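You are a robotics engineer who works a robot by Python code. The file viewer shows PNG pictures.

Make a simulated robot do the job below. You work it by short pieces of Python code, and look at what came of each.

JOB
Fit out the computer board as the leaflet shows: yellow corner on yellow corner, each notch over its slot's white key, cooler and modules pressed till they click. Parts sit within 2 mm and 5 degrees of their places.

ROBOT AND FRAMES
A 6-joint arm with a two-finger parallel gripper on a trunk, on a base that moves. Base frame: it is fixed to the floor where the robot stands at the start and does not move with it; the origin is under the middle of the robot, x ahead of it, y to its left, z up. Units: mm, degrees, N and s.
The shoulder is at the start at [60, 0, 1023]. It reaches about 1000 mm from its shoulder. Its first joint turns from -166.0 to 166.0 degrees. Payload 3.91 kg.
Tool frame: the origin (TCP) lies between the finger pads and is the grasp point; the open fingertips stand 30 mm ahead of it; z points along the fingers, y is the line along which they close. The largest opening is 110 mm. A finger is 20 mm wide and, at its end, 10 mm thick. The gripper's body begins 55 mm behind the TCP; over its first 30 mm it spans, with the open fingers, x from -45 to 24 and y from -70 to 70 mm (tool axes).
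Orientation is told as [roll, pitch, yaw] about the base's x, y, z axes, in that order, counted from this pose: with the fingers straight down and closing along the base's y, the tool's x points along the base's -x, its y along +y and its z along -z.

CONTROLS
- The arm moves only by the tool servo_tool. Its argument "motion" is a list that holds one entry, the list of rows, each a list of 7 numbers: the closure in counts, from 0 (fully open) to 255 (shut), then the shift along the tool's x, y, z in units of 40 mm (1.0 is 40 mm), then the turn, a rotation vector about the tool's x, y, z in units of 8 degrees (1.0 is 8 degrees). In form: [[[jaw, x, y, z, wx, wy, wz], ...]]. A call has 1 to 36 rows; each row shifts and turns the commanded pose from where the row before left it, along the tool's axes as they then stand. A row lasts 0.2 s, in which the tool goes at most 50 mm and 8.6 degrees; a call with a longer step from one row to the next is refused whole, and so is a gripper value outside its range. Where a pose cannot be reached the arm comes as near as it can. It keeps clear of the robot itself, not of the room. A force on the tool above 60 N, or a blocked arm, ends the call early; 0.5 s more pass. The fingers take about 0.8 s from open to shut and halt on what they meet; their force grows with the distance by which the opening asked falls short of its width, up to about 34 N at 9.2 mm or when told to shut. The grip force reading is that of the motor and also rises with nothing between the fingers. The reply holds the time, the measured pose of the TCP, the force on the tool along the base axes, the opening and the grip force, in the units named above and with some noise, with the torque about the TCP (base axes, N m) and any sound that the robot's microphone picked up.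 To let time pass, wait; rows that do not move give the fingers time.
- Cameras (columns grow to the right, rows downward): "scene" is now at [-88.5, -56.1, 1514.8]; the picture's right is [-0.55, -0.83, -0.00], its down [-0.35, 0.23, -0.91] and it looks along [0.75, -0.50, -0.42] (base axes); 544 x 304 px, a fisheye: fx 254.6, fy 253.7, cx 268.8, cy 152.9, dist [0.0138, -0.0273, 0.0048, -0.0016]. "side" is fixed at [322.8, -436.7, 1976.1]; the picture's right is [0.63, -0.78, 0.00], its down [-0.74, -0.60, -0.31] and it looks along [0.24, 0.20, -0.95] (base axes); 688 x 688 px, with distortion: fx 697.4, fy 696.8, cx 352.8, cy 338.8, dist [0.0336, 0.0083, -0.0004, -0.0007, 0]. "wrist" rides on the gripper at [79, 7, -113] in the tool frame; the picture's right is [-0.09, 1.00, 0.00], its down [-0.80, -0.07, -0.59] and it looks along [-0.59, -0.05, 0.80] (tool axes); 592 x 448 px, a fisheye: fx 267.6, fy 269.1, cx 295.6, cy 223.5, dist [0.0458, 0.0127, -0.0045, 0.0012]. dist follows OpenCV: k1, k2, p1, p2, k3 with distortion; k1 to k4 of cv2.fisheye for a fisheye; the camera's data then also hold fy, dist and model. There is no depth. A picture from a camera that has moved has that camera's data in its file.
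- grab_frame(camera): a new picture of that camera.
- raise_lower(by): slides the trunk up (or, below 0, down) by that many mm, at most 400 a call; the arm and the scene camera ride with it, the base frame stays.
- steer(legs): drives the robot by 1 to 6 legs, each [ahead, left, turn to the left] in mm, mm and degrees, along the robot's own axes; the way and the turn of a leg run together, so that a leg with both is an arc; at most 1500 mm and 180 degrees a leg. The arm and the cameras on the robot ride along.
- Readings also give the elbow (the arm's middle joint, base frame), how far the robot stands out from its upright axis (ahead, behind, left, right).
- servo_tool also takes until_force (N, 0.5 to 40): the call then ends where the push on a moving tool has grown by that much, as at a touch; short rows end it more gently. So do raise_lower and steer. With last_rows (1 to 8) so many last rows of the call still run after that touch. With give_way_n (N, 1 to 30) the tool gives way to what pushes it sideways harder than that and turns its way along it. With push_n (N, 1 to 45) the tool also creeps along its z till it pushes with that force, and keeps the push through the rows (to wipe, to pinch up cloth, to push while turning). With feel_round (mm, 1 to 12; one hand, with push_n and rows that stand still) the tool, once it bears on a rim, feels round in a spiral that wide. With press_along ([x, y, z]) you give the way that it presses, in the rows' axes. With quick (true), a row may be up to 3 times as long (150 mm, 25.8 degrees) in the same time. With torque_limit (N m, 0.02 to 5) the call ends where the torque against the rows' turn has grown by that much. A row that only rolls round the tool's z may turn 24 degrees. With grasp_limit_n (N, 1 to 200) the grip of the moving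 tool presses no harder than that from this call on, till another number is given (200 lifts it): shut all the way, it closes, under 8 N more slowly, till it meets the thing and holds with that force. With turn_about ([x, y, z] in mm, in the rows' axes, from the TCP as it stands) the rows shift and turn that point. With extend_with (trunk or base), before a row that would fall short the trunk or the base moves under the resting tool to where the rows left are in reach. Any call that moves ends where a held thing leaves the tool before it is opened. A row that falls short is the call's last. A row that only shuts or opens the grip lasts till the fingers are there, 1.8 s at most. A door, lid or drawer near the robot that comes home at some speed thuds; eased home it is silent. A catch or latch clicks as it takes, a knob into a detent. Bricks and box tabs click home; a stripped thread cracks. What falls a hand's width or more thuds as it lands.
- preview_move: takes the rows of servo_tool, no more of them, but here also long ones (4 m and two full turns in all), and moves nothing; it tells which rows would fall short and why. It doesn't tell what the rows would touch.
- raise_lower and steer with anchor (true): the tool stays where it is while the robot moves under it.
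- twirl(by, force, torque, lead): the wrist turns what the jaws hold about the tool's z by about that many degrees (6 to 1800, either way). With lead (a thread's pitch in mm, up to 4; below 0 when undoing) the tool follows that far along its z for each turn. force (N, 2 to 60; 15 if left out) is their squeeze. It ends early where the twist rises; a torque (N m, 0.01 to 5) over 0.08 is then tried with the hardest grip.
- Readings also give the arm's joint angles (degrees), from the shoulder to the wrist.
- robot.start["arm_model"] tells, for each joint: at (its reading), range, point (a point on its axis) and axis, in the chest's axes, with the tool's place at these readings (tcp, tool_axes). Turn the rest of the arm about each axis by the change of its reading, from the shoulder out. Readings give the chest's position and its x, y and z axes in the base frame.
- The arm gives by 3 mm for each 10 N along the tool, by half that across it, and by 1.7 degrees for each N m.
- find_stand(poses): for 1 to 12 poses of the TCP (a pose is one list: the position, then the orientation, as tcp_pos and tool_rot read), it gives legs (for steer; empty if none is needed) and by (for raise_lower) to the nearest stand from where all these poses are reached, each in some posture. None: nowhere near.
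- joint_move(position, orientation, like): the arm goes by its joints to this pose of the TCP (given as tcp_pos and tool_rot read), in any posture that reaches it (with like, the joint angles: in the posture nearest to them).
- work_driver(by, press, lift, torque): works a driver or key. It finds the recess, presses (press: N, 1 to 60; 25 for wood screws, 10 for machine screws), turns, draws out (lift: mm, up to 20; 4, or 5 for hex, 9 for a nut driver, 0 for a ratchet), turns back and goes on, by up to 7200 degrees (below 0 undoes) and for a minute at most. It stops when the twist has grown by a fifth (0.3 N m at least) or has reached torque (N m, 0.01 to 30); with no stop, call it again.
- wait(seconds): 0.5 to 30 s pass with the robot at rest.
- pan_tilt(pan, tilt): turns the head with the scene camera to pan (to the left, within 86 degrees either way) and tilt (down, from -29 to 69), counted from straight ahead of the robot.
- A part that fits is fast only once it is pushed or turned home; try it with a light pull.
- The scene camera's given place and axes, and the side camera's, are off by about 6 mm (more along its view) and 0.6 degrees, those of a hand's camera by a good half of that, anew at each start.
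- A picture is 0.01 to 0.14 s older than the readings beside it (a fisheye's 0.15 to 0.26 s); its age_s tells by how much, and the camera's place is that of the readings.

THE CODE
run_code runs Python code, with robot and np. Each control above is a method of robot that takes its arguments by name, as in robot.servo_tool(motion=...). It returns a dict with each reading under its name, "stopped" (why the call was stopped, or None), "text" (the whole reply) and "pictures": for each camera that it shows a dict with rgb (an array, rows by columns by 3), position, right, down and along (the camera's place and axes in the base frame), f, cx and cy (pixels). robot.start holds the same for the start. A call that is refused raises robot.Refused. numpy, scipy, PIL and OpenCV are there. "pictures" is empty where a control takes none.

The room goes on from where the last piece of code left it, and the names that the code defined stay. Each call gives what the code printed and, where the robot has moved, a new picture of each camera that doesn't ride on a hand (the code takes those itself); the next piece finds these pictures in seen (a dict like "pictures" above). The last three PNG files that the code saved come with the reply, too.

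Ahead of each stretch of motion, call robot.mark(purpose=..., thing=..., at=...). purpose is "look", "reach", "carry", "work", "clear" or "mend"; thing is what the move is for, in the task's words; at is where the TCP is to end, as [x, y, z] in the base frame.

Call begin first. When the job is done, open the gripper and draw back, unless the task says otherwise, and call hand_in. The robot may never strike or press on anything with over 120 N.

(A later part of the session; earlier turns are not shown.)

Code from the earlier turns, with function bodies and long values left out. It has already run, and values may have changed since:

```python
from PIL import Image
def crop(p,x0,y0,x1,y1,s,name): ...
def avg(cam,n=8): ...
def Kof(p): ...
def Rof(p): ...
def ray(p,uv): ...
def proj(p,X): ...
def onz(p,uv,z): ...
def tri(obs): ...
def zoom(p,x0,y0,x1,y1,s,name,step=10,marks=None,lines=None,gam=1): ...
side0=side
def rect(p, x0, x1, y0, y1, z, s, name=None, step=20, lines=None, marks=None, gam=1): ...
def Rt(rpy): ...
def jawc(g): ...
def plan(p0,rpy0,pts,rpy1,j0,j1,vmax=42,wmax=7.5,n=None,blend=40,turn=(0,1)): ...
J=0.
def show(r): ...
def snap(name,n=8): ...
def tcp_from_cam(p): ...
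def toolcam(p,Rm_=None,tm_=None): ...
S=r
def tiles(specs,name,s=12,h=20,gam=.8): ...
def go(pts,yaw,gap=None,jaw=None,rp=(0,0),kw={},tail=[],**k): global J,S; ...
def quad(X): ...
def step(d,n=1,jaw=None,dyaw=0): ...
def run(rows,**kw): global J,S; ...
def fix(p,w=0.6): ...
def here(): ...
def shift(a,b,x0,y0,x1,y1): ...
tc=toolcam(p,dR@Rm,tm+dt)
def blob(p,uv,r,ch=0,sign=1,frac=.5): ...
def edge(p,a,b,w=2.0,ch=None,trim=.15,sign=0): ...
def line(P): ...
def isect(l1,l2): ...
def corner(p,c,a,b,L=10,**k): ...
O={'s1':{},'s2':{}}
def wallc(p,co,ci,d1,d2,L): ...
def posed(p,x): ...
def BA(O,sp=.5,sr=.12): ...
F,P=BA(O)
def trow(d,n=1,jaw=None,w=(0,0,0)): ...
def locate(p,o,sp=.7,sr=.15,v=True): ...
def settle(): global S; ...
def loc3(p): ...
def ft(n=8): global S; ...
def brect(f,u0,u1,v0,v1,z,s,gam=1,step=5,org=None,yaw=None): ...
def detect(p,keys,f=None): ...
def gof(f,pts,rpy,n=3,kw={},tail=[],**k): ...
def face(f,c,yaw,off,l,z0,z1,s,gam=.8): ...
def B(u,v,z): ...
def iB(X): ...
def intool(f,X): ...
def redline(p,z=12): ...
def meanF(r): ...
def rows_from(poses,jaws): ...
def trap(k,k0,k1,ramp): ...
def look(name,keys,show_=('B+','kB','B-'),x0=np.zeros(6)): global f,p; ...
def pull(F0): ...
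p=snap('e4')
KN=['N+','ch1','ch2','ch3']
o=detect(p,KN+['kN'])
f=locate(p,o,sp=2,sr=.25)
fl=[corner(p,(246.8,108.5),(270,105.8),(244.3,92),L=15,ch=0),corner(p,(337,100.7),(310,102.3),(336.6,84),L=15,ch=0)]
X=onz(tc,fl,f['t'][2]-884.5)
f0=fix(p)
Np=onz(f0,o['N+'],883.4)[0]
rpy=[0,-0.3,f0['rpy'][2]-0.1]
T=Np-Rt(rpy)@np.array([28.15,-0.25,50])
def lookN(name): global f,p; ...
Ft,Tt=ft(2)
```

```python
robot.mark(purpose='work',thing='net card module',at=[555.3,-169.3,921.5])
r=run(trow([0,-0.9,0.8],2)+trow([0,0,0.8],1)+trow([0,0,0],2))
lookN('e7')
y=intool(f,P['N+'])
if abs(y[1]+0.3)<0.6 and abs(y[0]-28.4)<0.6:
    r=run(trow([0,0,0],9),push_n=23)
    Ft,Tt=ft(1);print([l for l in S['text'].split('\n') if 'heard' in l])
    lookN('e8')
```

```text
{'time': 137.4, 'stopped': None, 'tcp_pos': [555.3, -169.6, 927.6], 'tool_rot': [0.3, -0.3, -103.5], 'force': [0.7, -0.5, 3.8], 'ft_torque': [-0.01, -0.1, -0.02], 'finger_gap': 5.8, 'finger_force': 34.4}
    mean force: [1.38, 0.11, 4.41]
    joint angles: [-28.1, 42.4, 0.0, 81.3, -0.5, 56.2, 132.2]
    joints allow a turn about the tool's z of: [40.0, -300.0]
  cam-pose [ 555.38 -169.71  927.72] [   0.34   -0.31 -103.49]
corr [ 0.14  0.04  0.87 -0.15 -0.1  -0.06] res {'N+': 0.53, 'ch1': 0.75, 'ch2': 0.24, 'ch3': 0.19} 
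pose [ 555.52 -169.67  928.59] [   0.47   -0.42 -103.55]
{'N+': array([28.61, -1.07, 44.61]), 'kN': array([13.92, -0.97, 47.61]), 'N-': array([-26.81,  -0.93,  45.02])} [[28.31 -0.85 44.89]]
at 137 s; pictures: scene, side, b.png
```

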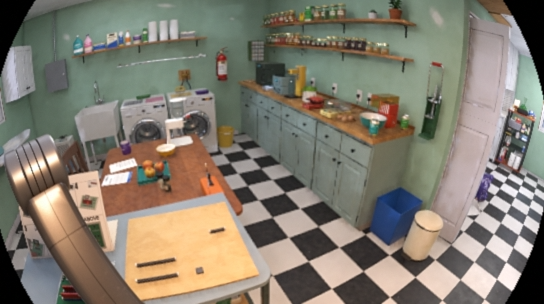

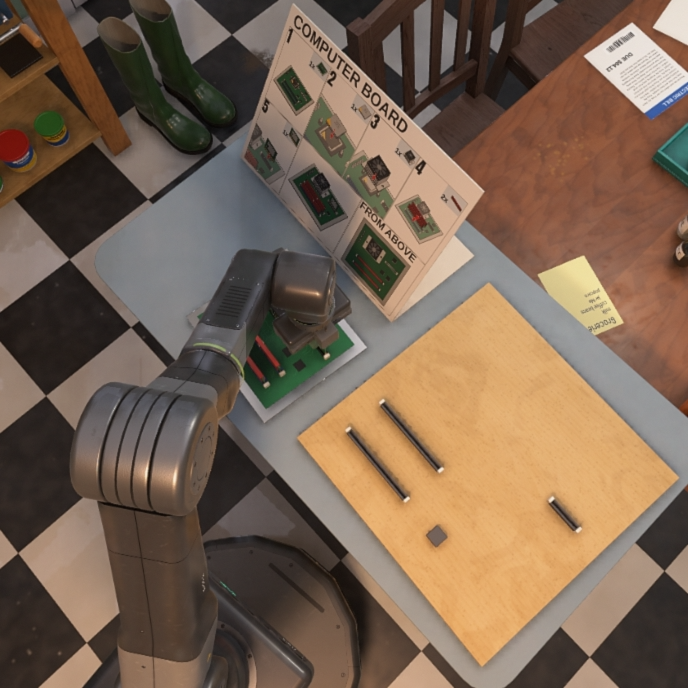

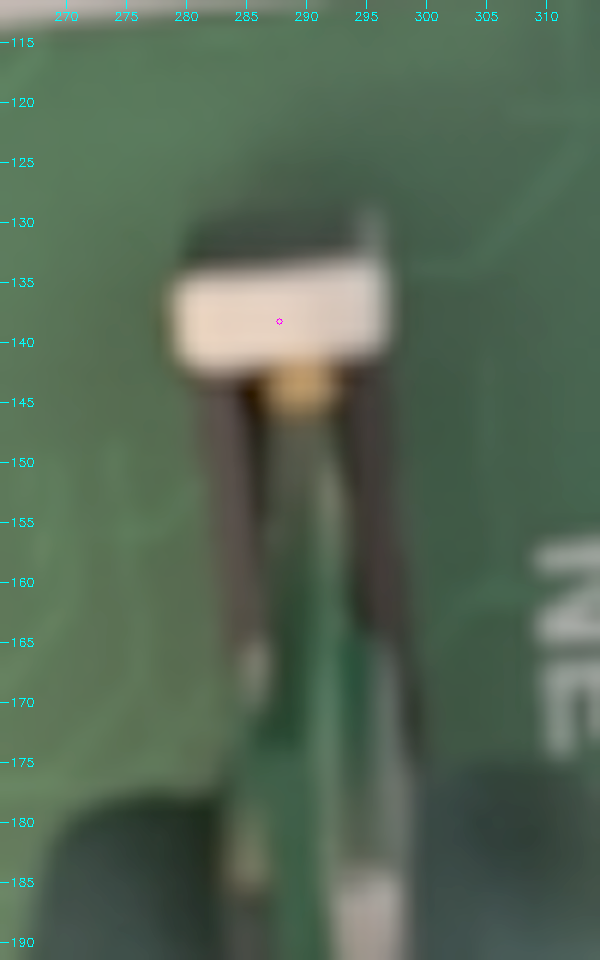

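```python
r=run(trow([0,0,0],9),push_n=22)
Ft,Tt=ft(1);print([l for l in S['text'].split('\n') if 'heard' in l])
lookN('e8')
```

```text
{'time': 139.5, 'stopped': None, 'tcp_pos': [554.4, -169.7, 921.1], 'tool_rot': [0.5, -0.2, -103.6], 'force': [-0.1, -1.5, 23.0], 'ft_torque': [-0.06, 0.02, -0.02], 'finger_gap': 5.8, 'finger_force': 33.7}
    mean force: [-0.21, -1.55, 16.34]
    joint angles: [-28.1, 43.1, 0.0, 81.5, -0.6, 55.2, 132.3]
    joints allow a turn about the tool's z of: [40.0, -300.0]
    heard: snap
  cam-pose [ 554.19 -169.7   921.05] [   0.51   -0.27 -103.53]
F tool [ -2.6    0.4  -22.79] T tool (Nmm) [  8.03 -94.61   9.15] sd [0. 0. 0. 0. 0. 0.]
[]
corr [ 0.68  0.06  0.89 -0.1  -0.22 -0.11] res {'N+': 0.51, 'ch1': 0.42, 'ch2': 0.43, 'ch3': 0.11} 
pose [ 554.82 -169.63  921.94] [   0.75   -0.32 -103.63]
{'N+': array([28.62, -0.55, 38.02]), 'kN': array([13.91, -0.44, 40.99]), 'N-': array([-26.81,  -0.33,  38.33])} [[28.47 -0.28 38.24]]
at 140 s; pictures: scene, side, b.png
```

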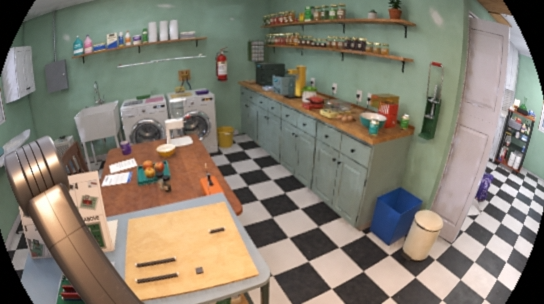

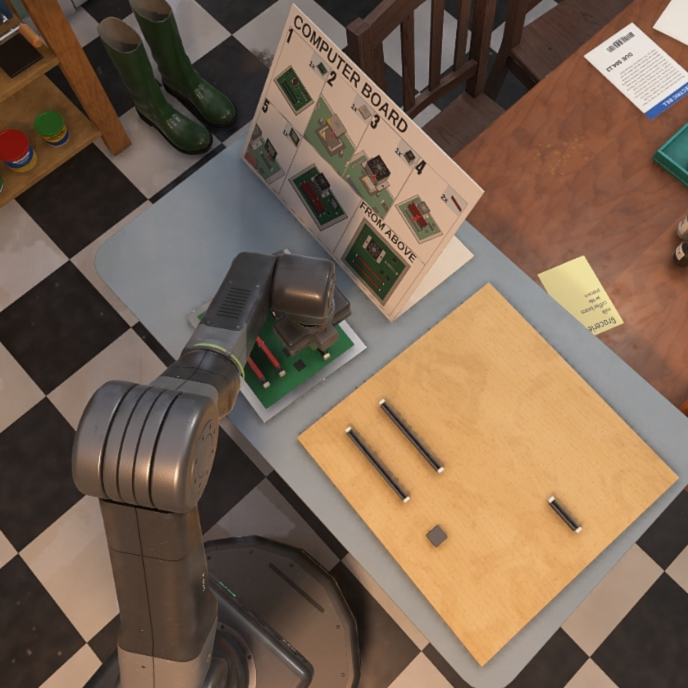

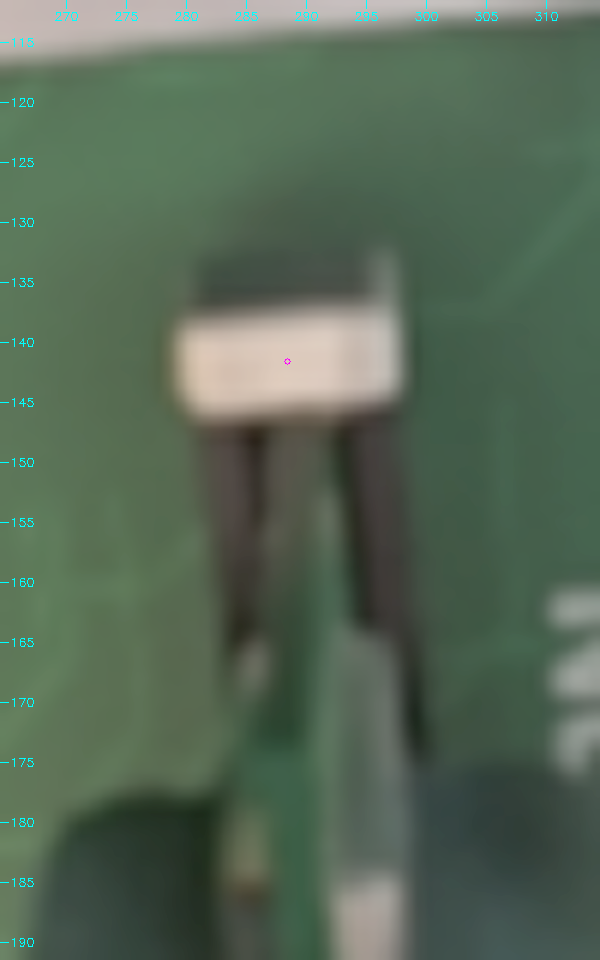

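```python
pull(22.8)
lookN('e9')
```

```text
{'time': 141.3, 'stopped': None, 'tcp_pos': [554.3, -169.6, 921.2], 'tool_rot': [0.5, -0.3, -103.6], 'force': [6.2, 0.1, -4.0], 'ft_torque': [-0.01, -0.19, 0.03], 'finger_gap': 5.8, 'finger_force': 34.2}
    mean force: [4.92, -0.27, -2.97]
    joint angles: [-28.2, 42.7, 0.0, 82.0, -0.7, 55.0, 132.5]
    joints allow a turn about the tool's z of: [40.0, -300.0]
  cam-pose [ 554.1  -169.59  921.13] [   0.52   -0.35 -103.54]
corr [ 0.7   0.02  0.88 -0.1  -0.2  -0.1 ] res {'N+': 0.46, 'ch1': 0.41, 'ch2': 0.43, 'ch3': 0.13} 
pose [ 554.8  -169.57  922.02] [   0.74   -0.4  -103.64]
{'N+': array([28.62, -0.52, 38.05]), 'kN': array([13.93, -0.41, 41.04]), 'N-': array([-26.8 ,  -0.3 ,  38.44])} [[28.46 -0.29 38.32]]
at 141 s; pictures: scene, side, b.png
```

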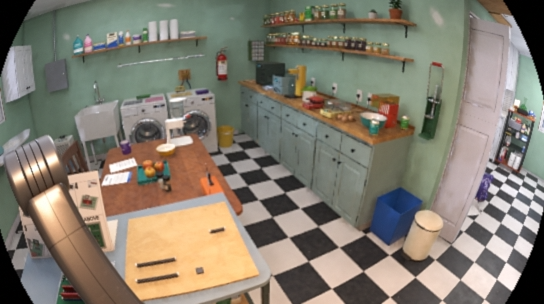

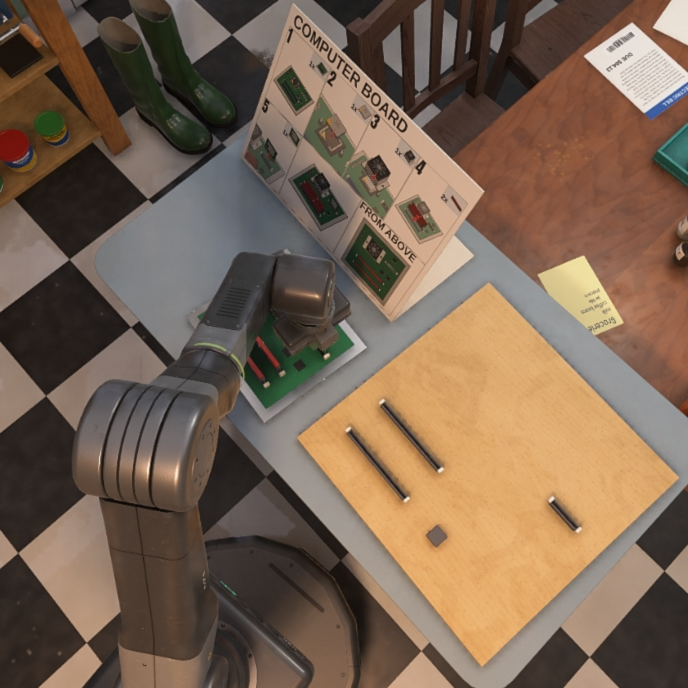

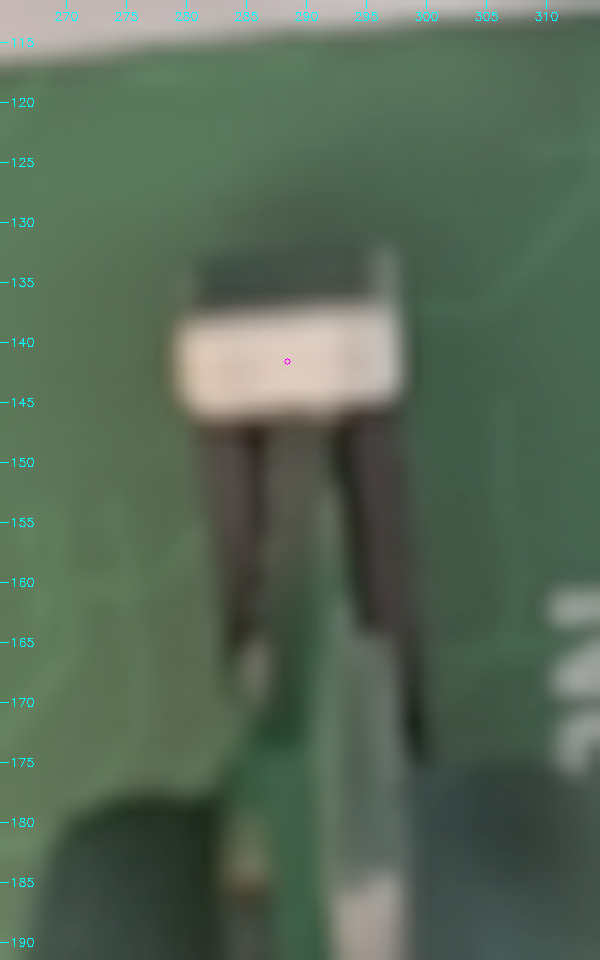

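```python
robot.mark(purpose='clear',thing='computer board',at=[490,-270,1060])
r=run(trow([0,0,0],1,jaw=jawc(26)))
t,rp=here()
rows=plan(t,rp,[[t[0],t[1],1000],[490,-270,1060]],[0,0,rp[2]],J,J,blend=30)
for i,row in enumerate(rows):
    if i>=3: row[0]=0.
r=run(rows);settle()
sd=avg('side');p=snap('end')
a=rect(side0,390,670,-250,40,884,2.6,step=50);b=rect(sd,390,670,-250,40,884,2.6,step=50)
Image.fromarray(np.hstack([a,b])).save('a.png')
sc=avg('scene');zoom(sc,40,250,125,304,12,'b.png')
print(shift(side0,sd,320,320,370,370),shift(side0,sd,300,30,450,250))
```

```text
{'time': 142.5, 'stopped': None, 'tcp_pos': [555.3, -169.1, 922.0], 'tool_rot': [0.5, -0.3, -103.6], 'force': [0.4, -0.2, -0.3], 'ft_torque': [0.02, 0.0, -0.01], 'finger_gap': 25.7, 'finger_force': 0.0}
    mean force: [0.25, -0.14, -0.41]
    joint angles: [-28.2, 42.8, 0.0, 81.8, -0.7, 55.1, 132.5]
    joints allow a turn about the tool's z of: [40.0, -300.0]
  cam-pose [ 554.76 -169.29  921.66] [   0.52   -0.36 -103.57]
{'time': 145.2, 'stopped': None, 'tcp_pos': [491.5, -269.6, 1060.7], 'tool_rot': [-0.2, 0.1, -103.6], 'force': [-0.2, -0.9, -0.2], 'ft_torque': [0.01, 0.02, 0.0], 'finger_gap': 110.0, 'finger_force': 0.1}
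    joint angles: [-20.1, 22.2, 0.0, 88.5, 0.3, 69.3, 123.8]
    joints allow a turn about the tool's z of: [40.0, -290.0]
  cam-pose [ 491.58 -269.49 1060.68] [  -0.18    0.14 -103.49]
Traceback (most recent call last):
  File "code76", line 13, in <module>
    print(shift(side0,sd,320,320,370,370),shift(side0,sd,300,30,450,250))
          ~~~~~^^^^^^^^^^^^^^^^^^^^^^^^^^
  File "code19", line 9, in shift
    M=np.float32([[1,0,x0],[0,1,y0]]);cc,M=cv2.findTransformECC(A[y0:y1,x0:x1],B,M,cv2.MOTION_TRANSLATION);return M[:,2]-[x0,y0],cc
                                           ~~~~~~~~~~~~~~~~~~~~^^^^^^^^^^^^^^^^^^^^^^^^^^^^^^^^^^^^^^^^^^^
cv2.error: OpenCV(4.12.0) /io/opencv/modules/video/src/ecc.cpp:589: error: (-7:Iterations do not converge) The algorithm stopped before its convergence. The correlation is going to be minimized. Images may be uncorrelated or non-overlapped in function 'findTransformECC'
at 146 s; pictures: scene, side, a.png, b.png
```

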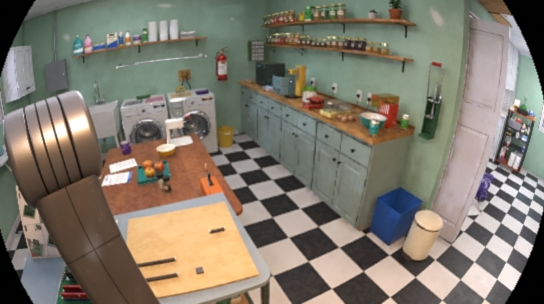

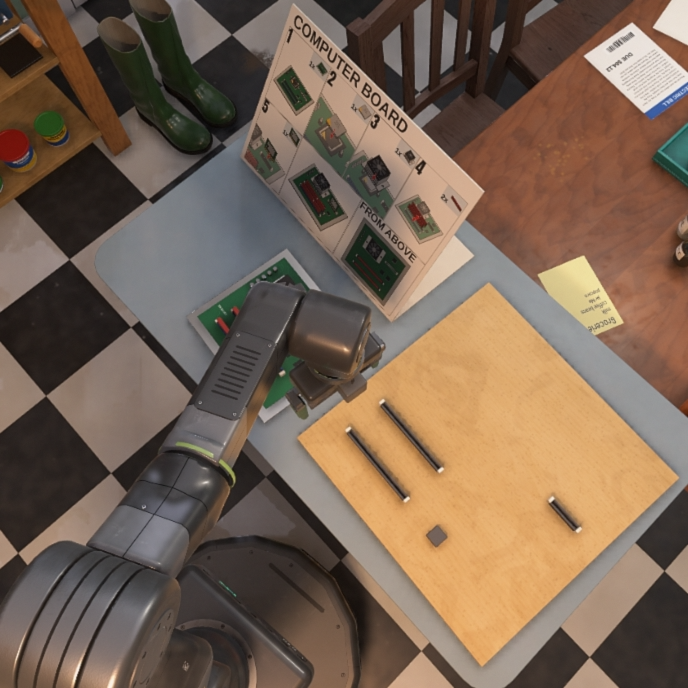

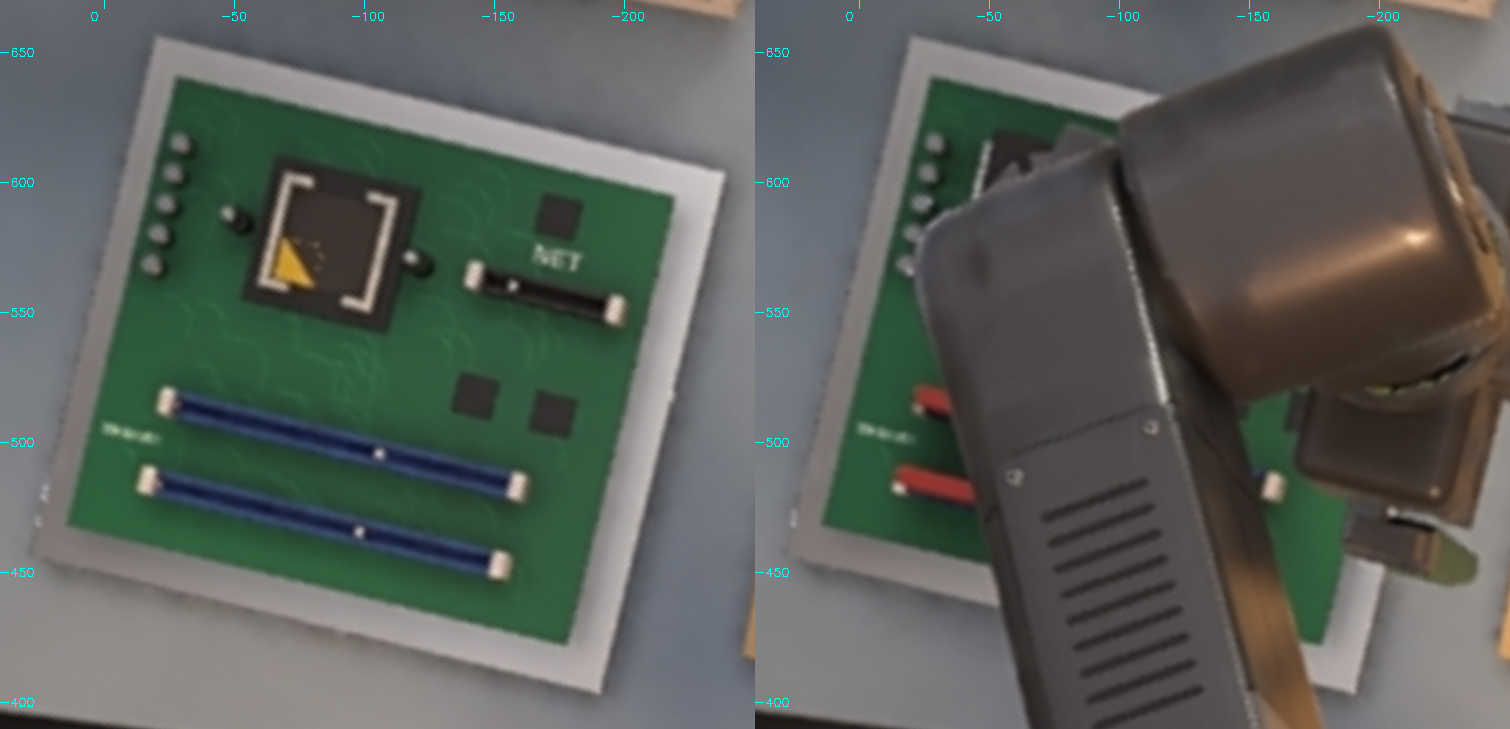

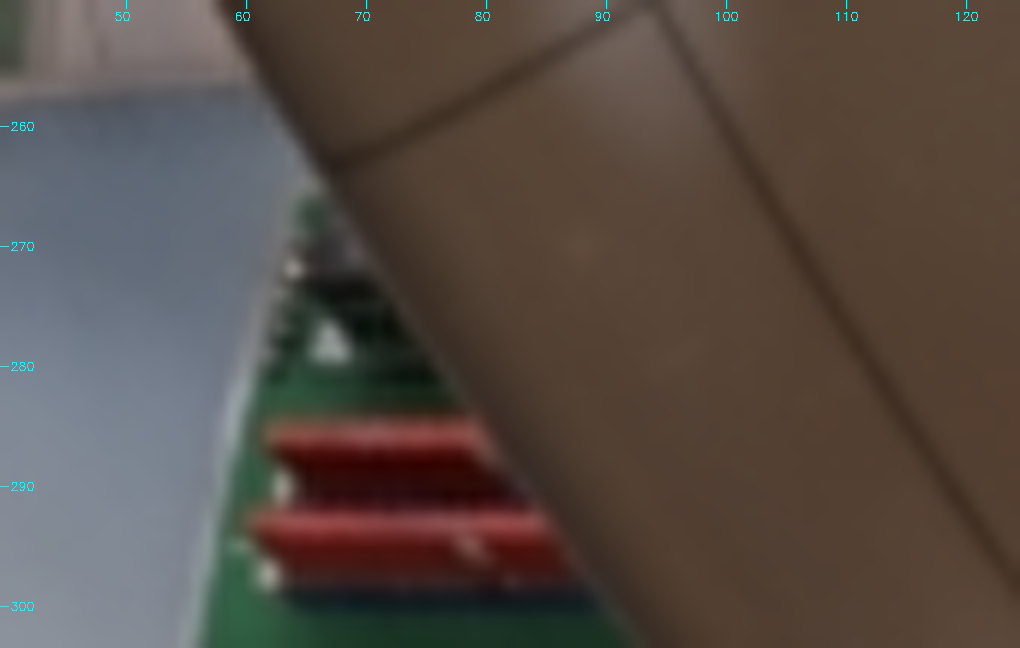

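```python
zoom(p,190,0,470,140,5,'a.png',step=20,gam=.8)
```

```text
at 146 s; pictures: a.png
```

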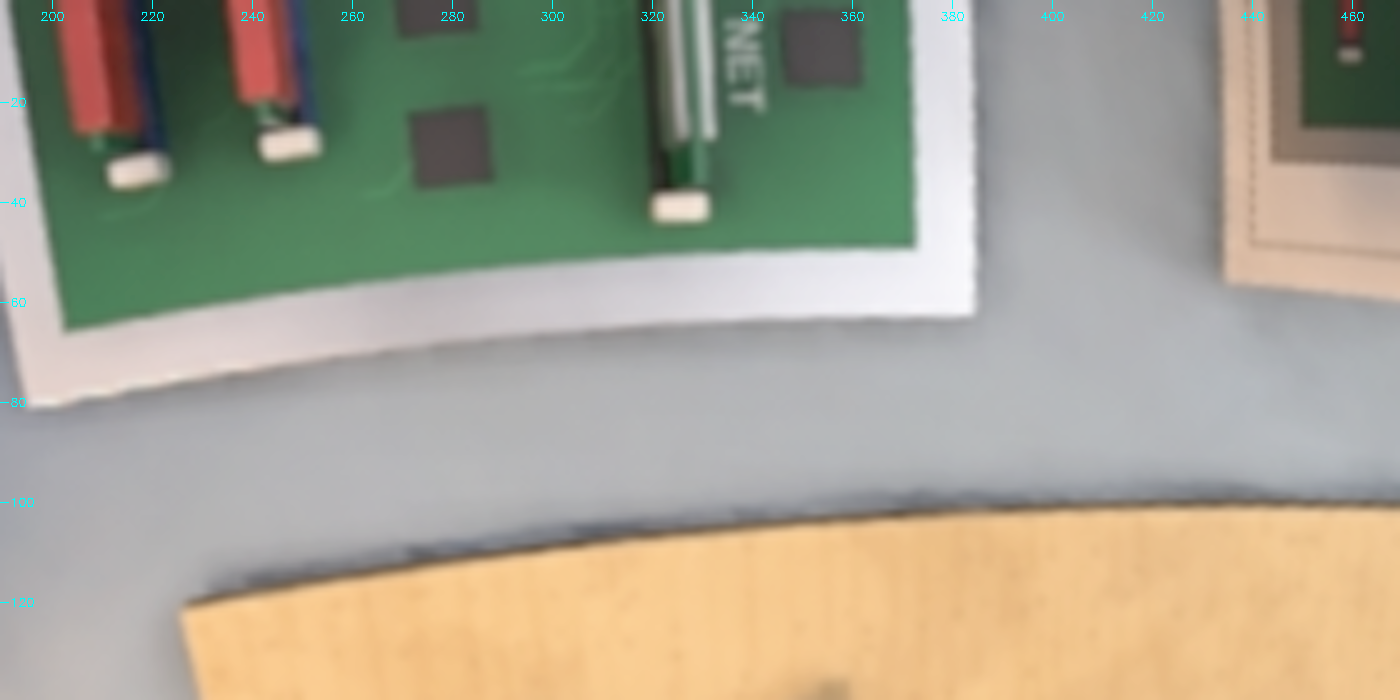

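Request:
hand_in()

```text
Handed in.
```

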